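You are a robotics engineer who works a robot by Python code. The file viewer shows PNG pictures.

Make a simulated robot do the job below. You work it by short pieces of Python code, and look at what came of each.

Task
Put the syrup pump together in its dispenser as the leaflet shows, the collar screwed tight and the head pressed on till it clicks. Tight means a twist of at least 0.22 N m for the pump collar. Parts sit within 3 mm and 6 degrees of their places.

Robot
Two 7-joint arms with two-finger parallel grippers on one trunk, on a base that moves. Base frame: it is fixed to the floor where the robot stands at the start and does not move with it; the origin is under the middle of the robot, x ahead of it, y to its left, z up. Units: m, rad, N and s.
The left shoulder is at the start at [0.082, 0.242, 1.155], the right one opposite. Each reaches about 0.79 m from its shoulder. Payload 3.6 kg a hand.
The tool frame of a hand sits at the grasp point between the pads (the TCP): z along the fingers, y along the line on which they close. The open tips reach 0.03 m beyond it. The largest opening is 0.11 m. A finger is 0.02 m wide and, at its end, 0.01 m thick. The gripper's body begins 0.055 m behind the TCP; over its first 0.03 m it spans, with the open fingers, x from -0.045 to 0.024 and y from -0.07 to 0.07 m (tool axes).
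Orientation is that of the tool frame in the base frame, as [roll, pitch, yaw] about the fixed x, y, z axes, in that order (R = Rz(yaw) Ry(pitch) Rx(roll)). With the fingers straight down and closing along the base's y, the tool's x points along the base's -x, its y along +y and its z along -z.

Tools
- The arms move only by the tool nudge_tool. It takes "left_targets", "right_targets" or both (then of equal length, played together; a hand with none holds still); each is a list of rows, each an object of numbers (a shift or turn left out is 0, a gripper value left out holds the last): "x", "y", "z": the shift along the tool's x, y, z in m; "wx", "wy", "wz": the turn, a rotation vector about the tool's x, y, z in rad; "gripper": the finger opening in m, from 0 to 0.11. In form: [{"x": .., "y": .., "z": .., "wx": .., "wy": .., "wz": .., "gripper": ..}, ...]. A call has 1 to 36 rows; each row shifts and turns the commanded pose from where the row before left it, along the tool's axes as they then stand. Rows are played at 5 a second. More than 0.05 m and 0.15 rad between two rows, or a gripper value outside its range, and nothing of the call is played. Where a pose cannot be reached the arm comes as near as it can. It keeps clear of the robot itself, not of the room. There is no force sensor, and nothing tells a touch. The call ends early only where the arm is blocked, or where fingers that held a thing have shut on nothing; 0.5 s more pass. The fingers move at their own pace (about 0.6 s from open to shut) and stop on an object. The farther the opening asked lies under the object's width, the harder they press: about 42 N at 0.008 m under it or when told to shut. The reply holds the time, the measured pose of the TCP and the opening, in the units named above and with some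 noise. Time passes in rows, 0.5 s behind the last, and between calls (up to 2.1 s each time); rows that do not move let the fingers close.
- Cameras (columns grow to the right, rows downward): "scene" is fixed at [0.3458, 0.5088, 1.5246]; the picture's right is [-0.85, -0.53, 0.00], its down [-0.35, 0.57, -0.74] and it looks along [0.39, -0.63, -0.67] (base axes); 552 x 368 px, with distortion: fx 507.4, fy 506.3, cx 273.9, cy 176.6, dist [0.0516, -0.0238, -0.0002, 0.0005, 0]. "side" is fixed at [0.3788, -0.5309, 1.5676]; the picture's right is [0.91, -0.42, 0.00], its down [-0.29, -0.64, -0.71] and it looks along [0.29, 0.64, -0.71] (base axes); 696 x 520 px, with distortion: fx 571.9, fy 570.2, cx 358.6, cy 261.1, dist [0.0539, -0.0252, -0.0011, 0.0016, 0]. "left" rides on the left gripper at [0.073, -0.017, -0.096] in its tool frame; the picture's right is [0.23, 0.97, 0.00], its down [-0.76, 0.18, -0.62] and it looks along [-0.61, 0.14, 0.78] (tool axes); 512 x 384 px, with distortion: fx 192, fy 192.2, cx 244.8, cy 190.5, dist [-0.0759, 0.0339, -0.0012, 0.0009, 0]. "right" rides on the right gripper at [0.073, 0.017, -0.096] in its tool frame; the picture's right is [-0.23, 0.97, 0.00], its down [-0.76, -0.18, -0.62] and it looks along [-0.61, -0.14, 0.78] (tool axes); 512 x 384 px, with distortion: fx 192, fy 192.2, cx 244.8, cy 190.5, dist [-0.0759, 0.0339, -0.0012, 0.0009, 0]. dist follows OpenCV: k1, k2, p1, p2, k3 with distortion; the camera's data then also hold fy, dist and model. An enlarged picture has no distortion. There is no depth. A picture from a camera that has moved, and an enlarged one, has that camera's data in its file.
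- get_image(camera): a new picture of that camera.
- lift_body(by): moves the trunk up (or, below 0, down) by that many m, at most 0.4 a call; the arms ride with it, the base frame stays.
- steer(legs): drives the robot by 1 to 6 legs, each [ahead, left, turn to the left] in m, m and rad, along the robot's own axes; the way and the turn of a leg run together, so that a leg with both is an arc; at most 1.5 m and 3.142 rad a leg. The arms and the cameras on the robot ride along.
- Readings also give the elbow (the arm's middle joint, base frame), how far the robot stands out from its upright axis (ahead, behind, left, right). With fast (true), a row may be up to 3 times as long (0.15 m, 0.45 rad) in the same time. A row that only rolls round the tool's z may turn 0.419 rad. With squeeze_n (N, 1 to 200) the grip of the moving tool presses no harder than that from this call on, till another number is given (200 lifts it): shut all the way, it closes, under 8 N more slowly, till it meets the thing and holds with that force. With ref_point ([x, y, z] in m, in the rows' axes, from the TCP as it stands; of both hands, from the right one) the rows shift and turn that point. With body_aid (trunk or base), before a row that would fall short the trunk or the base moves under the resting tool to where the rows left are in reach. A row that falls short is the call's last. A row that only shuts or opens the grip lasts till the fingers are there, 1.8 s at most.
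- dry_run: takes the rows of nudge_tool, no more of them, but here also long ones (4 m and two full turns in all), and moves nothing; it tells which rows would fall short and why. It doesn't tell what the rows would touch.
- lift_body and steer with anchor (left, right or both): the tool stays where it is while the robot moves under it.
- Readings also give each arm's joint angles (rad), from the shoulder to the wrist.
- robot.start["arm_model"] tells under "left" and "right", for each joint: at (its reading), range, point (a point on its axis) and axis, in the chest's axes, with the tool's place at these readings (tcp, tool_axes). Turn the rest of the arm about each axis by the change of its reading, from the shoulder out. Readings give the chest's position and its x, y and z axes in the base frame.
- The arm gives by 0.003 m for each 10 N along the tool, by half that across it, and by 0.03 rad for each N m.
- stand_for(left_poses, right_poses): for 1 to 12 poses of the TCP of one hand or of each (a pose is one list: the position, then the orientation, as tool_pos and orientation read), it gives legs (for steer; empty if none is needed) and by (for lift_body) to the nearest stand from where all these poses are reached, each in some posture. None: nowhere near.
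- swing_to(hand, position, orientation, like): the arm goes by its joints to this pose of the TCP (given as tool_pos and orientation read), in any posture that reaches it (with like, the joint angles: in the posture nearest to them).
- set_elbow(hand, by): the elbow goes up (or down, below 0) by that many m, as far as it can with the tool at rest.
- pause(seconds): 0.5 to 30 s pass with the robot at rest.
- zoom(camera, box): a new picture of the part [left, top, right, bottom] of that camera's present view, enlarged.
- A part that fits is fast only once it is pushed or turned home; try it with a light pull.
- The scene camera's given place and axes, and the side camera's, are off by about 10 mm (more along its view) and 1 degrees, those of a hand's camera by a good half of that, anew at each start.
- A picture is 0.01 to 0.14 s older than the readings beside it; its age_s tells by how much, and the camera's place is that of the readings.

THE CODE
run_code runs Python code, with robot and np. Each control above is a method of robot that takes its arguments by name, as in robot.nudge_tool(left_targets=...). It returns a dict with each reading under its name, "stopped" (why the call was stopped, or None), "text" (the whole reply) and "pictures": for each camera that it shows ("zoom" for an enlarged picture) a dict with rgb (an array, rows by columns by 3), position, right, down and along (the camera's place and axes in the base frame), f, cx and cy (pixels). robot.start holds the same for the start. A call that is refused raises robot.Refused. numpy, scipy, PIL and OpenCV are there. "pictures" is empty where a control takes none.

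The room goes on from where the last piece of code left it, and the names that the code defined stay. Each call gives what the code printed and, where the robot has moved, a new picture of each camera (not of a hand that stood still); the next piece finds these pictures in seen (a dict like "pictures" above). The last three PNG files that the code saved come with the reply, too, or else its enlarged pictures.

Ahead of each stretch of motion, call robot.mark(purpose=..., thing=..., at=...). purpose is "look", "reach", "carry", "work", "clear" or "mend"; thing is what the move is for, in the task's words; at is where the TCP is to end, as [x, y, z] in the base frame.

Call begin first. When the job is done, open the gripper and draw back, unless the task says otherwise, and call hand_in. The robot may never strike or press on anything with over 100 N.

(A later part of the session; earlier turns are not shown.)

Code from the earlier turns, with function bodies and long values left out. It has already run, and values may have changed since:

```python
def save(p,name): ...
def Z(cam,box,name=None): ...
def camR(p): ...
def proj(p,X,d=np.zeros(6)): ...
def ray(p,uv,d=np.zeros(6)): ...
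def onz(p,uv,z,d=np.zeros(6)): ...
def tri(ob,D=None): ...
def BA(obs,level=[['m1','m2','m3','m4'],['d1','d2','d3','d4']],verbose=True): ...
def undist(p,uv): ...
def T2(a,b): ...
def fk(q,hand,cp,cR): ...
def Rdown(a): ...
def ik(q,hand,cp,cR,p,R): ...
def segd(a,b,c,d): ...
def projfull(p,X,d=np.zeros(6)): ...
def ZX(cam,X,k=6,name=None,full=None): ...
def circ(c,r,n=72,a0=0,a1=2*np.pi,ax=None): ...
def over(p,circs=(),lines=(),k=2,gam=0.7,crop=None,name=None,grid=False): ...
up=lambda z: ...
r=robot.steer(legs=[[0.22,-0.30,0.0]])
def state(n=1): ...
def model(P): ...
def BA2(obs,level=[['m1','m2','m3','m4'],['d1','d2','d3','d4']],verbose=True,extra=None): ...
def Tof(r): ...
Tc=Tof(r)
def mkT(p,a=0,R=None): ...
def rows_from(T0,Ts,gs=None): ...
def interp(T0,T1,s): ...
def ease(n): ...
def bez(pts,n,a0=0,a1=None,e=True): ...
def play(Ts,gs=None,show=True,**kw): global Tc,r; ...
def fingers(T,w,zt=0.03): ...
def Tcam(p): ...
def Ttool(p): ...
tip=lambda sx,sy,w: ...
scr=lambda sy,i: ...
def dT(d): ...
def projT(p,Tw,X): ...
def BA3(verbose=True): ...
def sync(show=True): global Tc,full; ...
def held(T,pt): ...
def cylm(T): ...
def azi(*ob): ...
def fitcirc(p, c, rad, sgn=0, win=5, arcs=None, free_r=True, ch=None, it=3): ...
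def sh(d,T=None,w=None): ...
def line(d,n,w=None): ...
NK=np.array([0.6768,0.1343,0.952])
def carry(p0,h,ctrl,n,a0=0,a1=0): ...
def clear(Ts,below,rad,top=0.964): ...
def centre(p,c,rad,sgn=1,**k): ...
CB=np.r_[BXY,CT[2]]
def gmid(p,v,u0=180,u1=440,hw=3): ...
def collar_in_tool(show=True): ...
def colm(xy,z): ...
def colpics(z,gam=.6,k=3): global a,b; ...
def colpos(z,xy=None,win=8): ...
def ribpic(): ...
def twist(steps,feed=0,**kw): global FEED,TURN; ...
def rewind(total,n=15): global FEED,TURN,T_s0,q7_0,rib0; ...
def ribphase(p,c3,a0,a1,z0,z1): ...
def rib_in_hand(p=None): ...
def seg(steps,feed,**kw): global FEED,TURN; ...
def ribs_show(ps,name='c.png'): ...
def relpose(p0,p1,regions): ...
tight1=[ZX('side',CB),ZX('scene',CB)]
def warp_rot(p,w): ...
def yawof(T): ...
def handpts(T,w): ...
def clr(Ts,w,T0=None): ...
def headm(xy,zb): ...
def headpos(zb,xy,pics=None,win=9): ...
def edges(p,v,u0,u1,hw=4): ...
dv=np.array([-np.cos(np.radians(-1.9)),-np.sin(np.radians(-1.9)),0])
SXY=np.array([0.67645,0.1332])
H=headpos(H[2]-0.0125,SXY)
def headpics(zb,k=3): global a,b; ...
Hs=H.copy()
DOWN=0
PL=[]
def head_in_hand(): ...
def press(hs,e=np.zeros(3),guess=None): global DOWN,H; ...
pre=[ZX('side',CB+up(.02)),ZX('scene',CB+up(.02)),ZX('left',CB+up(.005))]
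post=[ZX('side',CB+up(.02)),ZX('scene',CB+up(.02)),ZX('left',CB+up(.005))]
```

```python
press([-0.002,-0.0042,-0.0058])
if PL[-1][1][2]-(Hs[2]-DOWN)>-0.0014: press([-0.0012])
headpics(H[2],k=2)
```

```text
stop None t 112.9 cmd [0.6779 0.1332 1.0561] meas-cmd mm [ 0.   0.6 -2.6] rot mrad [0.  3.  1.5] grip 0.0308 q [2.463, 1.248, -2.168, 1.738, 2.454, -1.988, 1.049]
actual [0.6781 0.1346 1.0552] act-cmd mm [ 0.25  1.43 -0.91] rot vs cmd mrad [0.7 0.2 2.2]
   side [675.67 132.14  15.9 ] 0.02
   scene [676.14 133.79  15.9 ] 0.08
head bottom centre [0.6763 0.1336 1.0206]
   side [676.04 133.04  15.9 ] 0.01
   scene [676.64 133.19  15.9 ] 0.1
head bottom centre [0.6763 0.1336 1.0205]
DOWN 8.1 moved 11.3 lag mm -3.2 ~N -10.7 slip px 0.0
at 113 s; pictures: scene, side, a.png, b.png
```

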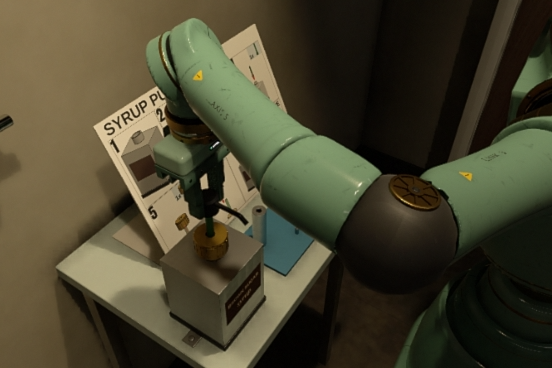

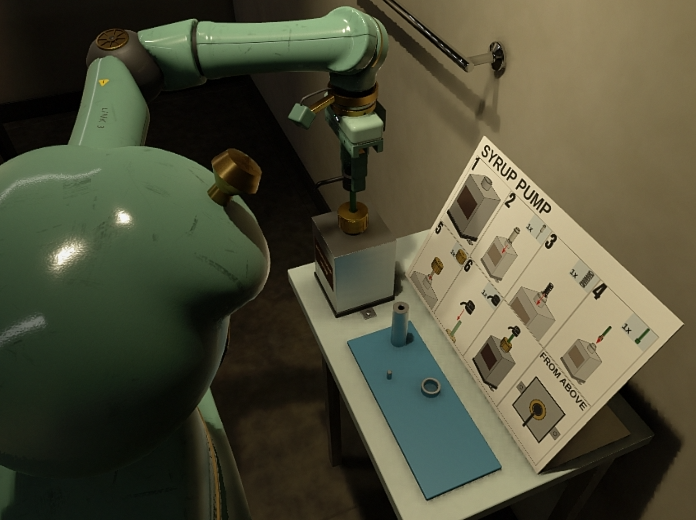

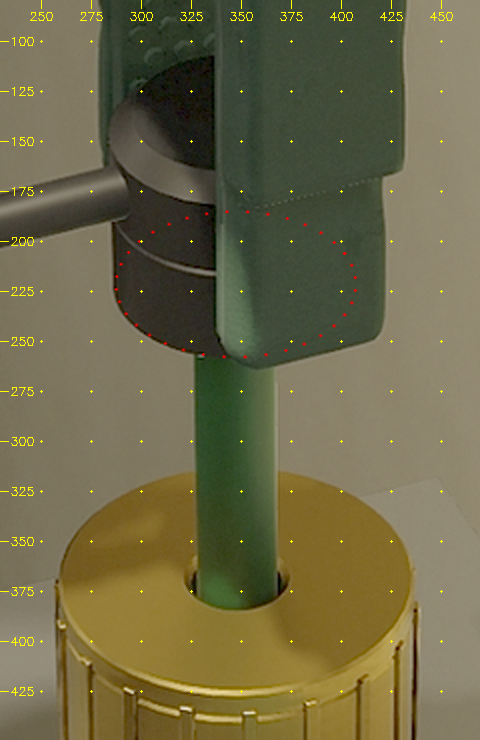

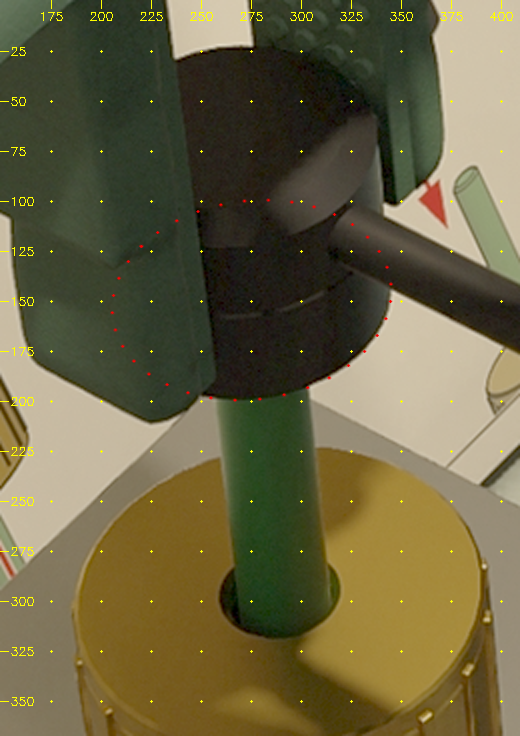

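```python
press([0.003,0.0065,0.0092])
print(yawof(Tc))
```

```text
stop None t 113.8 cmd [0.6781 0.1346 1.046 ] meas-cmd mm [ 0.2 -0.6  3.8] rot mrad [ 3.1 -2.3 -2.7] grip 0.0308 q [2.445, 1.248, -2.164, 1.738, 2.435, -1.967, 1.038]
actual [0.6795 0.1339 1.0495] act-cmd mm [ 1.36 -0.68  3.5 ] rot vs cmd mrad [ 1.4 -2.5 -1.6]
   side [676.77 132.7   15.9 ] 0.1
   scene [677.32 132.71  15.9 ] 0.11
head bottom centre [0.677  0.1331 1.0157]
   side [676.75 132.64  15.9 ] 0.1
   scene [677.29 132.75  15.9 ] 0.1
head bottom centre [0.677  0.1331 1.0157]
DOWN 17.3 moved 16.14 lag mm 1.16 ~N 3.9 slip px 0.0
-0.03645684959113854
at 114 s; pictures: scene, left, side, 436_zoom.png, 437_zoom.png, 438_zoom.png
```

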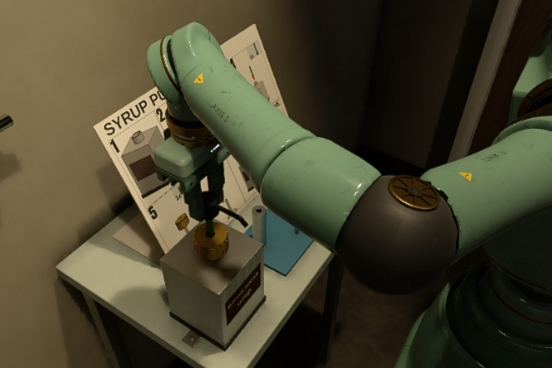

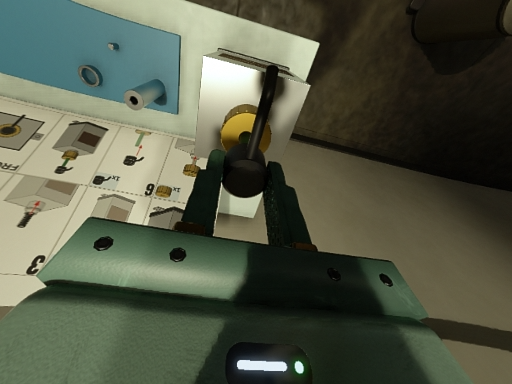

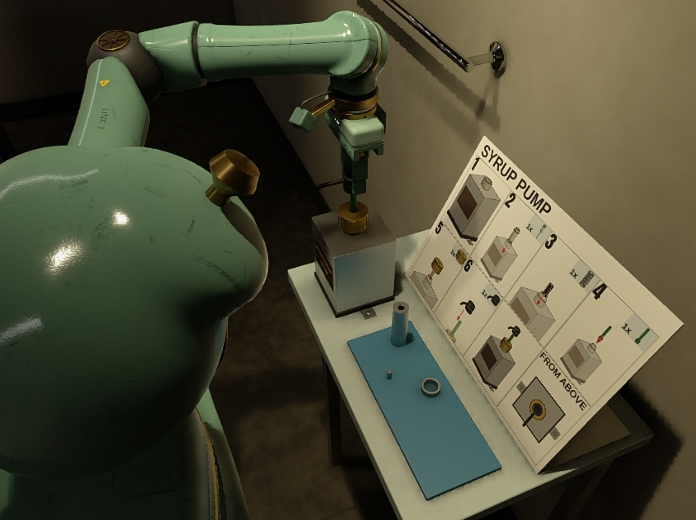

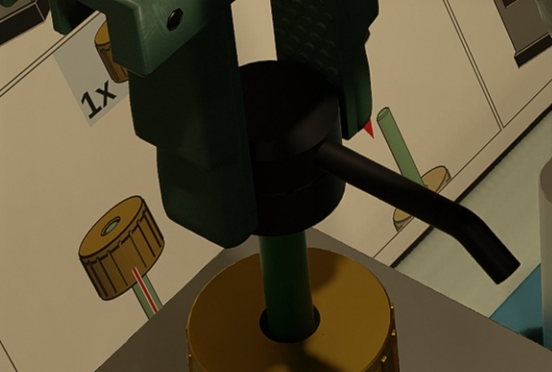

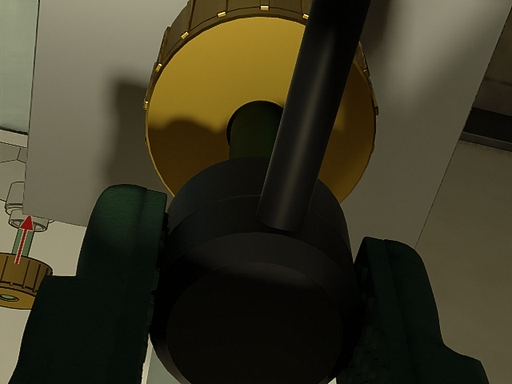

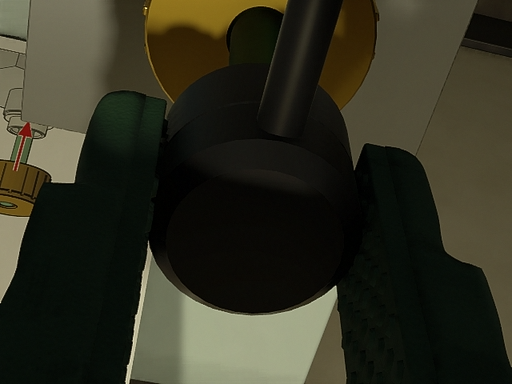

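```python
for i in range(2): H2=headpos(H[2],H[:2],win=4)
for d_,h_,_ in PL: print(round(d_*1e3,1),np.round(h_*1e3,2))
print(np.round(H2*1e3,2)); save(np.zeros((8,8,3),np.uint8),'a.png')
```

```text
side [676.76 132.65  15.9 ] 0.09
   scene [677.31 132.73  15.9 ] 0.1
head bottom centre [0.677  0.1331 1.0157]
   side [676.76 132.66  15.9 ] 0.1
   scene [677.3  132.74  15.9 ] 0.1
head bottom centre [0.677  0.1331 1.0157]
20.0 [ 677.29  133.12 1016.37]
24.5 [ 676.86  132.81 1014.94]
27.5 [ 676.96  132.64 1014.79]
15.5 [ 676.04  133.64 1015.45]
13.9 [ 676.69  133.99 1017.8 ]
8.1 [ 676.29  133.59 1020.54]
17.3 [ 676.96  133.12 1015.7 ]
[ 676.97  133.12 1015.7 ]
at 114 s; pictures: a.png
```

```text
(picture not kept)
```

```python
press([0.003,0.006,0.008])
press([-0.003,-0.0065,-0.0085])
save(np.zeros((8,8,3),np.uint8),'a.png')
```

```text
stop None t 114.6 cmd [0.6795 0.1339 1.0415] meas-cmd mm [-1.4 -1.4  6.5] rot mrad [ 1.5 -4.8 -0.1] grip 0.0308 q [2.438, 1.251, -2.161, 1.742, 2.424, -1.96, 1.035]
actual [0.6781 0.1336 1.0494] act-cmd mm [-1.38 -0.32  7.94] rot vs cmd mrad [ 3.  -4.1 -1.5]
   side [676.19 131.33  15.9 ] 0.08
   scene [676.73 132.7   15.9 ] 0.11
head bottom centre [0.6768 0.1326 1.015 ]
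   side [676.48 132.11  15.9 ] 0.01
   scene [677.12 132.28  15.9 ] 0.05
head bottom centre [0.6767 0.1327 1.0149]
DOWN 25.3 moved 16.92 lag mm 8.38 ~N 27.9 slip px 0.0
stop None t 115.6 cmd [0.6781 0.1336 1.0579] meas-cmd mm [ -1.4  -0.5 -10. ] rot mrad [-5.2  7.4  1.3] grip 0.0308 q [2.443, 1.253, -2.161, 1.744, 2.435, -1.972, 1.042]
actual [0.678  0.1334 1.0486] act-cmd mm [-0.13 -0.23 -9.33] rot vs cmd mrad [-4.1  6.5  0.9]
   side [676.06 133.32  15.9 ] 0.01
   scene [676.74 132.45  15.9 ] 0.1
head bottom centre [0.676  0.1333 1.0153]
   side [675.86 132.79  15.9 ] 0.02
   scene [676.4  132.85  15.9 ] 0.1
head bottom centre [0.6761 0.1332 1.0153]
DOWN 16.8 moved 16.54 lag mm 0.26 ~N 0.9 slip px 0.0
at 116 s; pictures: scene, side, a.png
```

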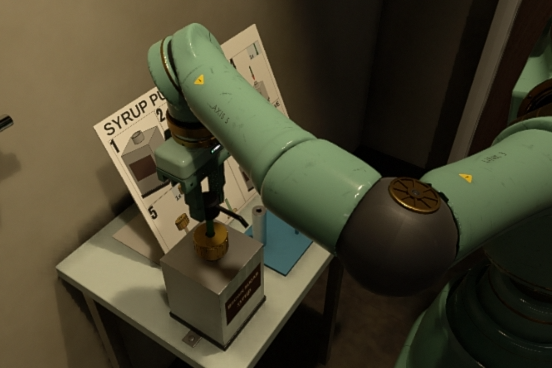

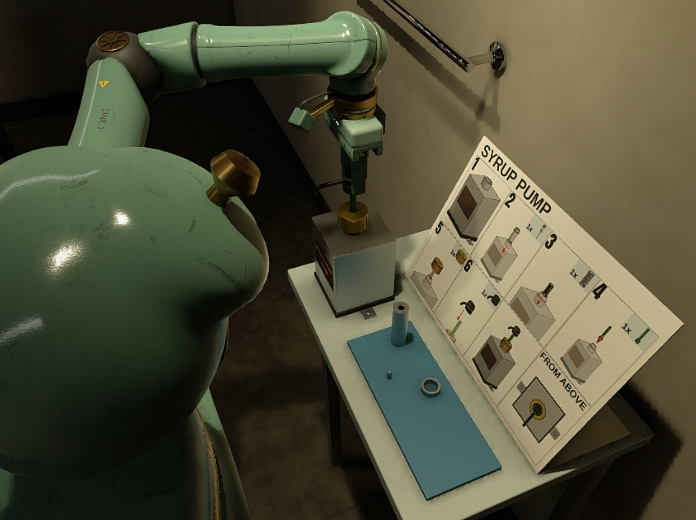

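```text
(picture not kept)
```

```python
pe=np.array([0.60,0.11,1.165])
robot.mark(purpose='clear',thing='pump head',at=list(pe))
p0=Tc[:3,3].copy(); y=yawof(Tc)
Ts=carry(p0,0.03,[p0+up(0.10),pe],8,y,y)
play([Tc.copy()]+Ts,[0.058,0.062,0.07,0.08,0.09,0.1,0.11,None,None],squeeze_n=200); sync()
H=headpos(1.0153,SXY,win=7); H=headpos(H[2],H[:2],win=4); X=colpos(0.970)
sa=ZX('side',NK+[-0.015,0,0.035],k=4.5); sb=ZX('scene',NK+[-0.015,0,0.035],k=3.6); c=ZX('left',NK+up(0.04),k=2.5)
Ls=[(H+up(.0187),H+up(.0187)+dv*.0555),(H+up(.0187)+dv*.0555,H+up(.0103)+dv*.0665)]
over(sa,[],Ls,name='a.png',gam=.6,k=1.7);over(sb,[],Ls,name='b.png',gam=.6,k=2)
t2=ZX('side',CB); save(np.vstack([over(p,crop=(250,270,450,400),k=3,gam=.5,grid=25) for p in (tight1[0],t2)]),'c.png')
```

```text
stop None t 117.9 cmd [0.6   0.11  1.165] meas-cmd mm [15.4  3.7 -5.3] rot mrad [-0.7 -3.   0.4] grip 0.1098 q [2.964, 1.243, -2.368, 1.857, 2.859, -2.337, 1.354]
actual [0.6154 0.1141 1.16  ] act-cmd mm [15.37  4.06 -5.01] rot vs cmd mrad [-0.6 -4.1  0.2]
   side [676.72 133.11  15.9 ] 0.09
   scene [677.27 133.11  15.9 ] 0.11
head bottom centre [0.6769 0.1335 1.0153]
   side [676.71 133.07  15.9 ] 0.08
   scene [677.25 133.14  15.9 ] 0.11
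head bottom centre [0.6769 0.1335 1.0153]
   side [676.65 133.8   24.1 ] 0.19
   scene [677.09 133.8   24.1 ] 0.26
collar top centre [0.6768 0.1339 0.97  ]
at 118 s; pictures: scene, left, side, a.png, b.png, c.png
```

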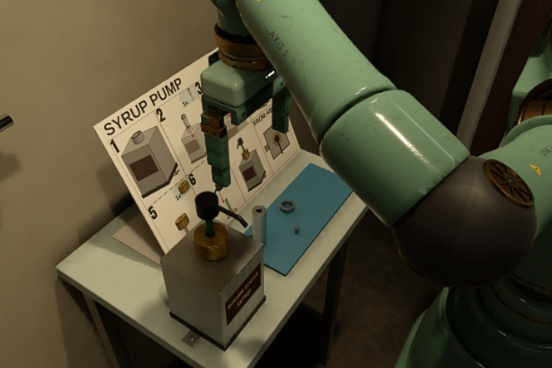

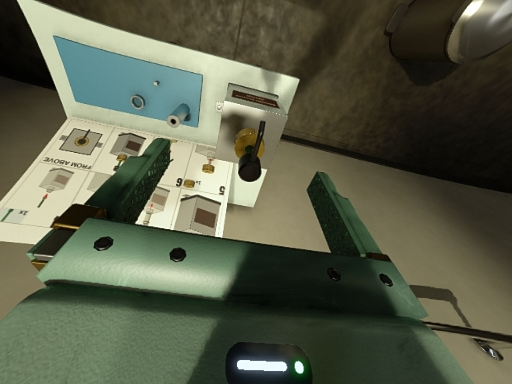

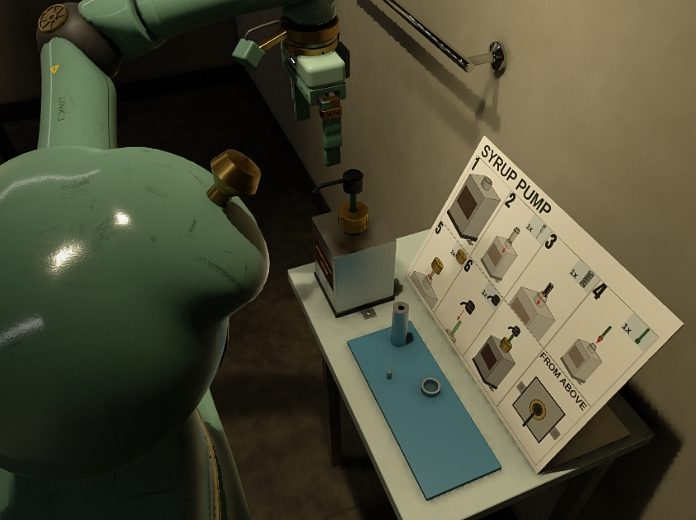

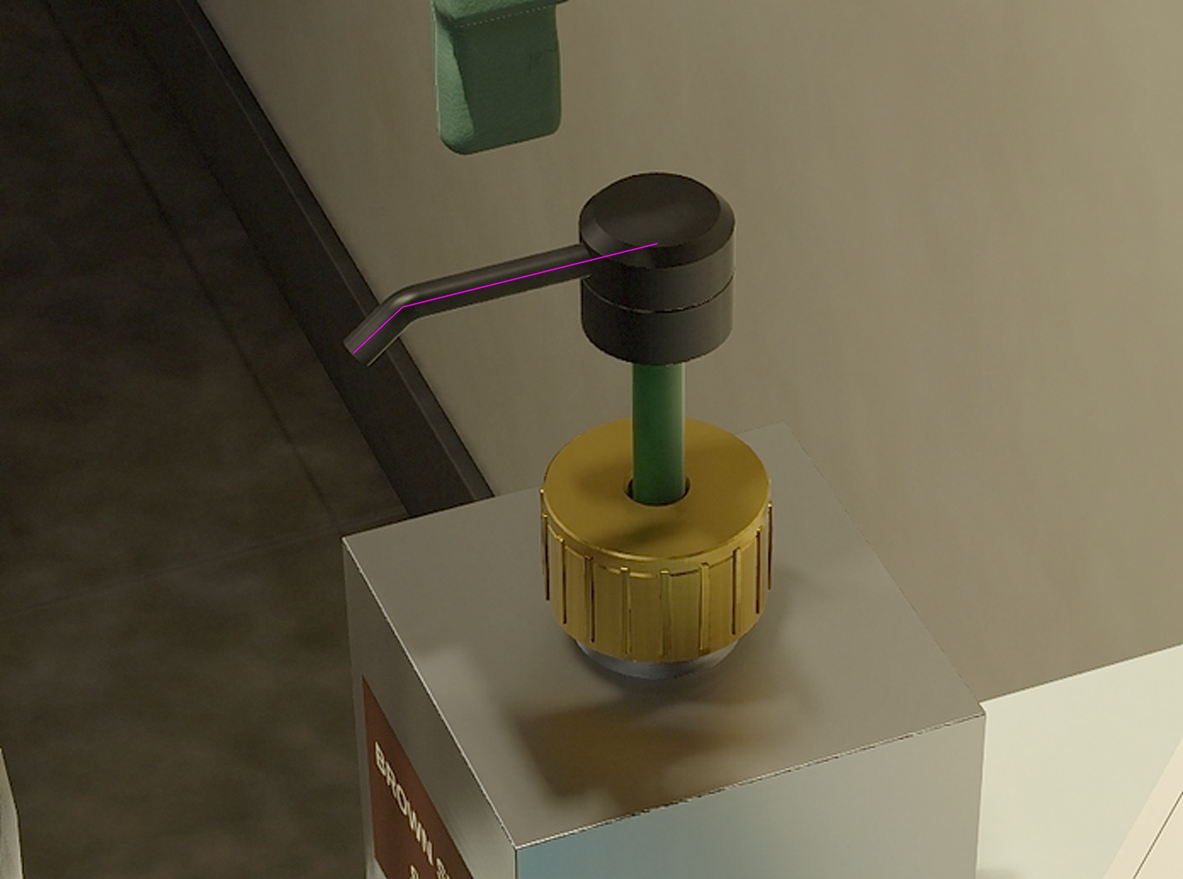

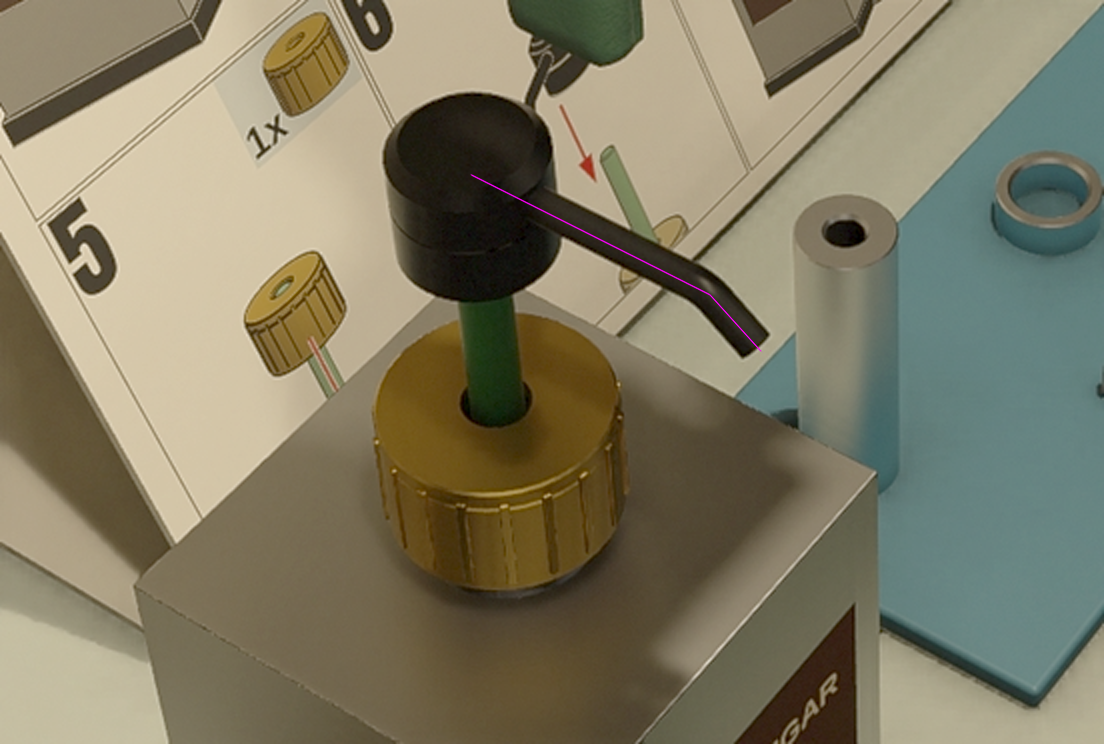

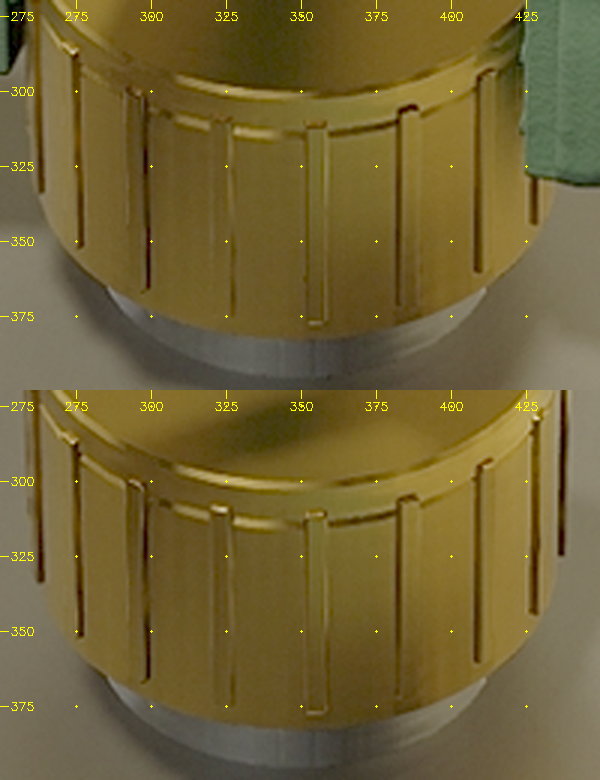

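Request:
hand_in()

```text
Handed in.
```

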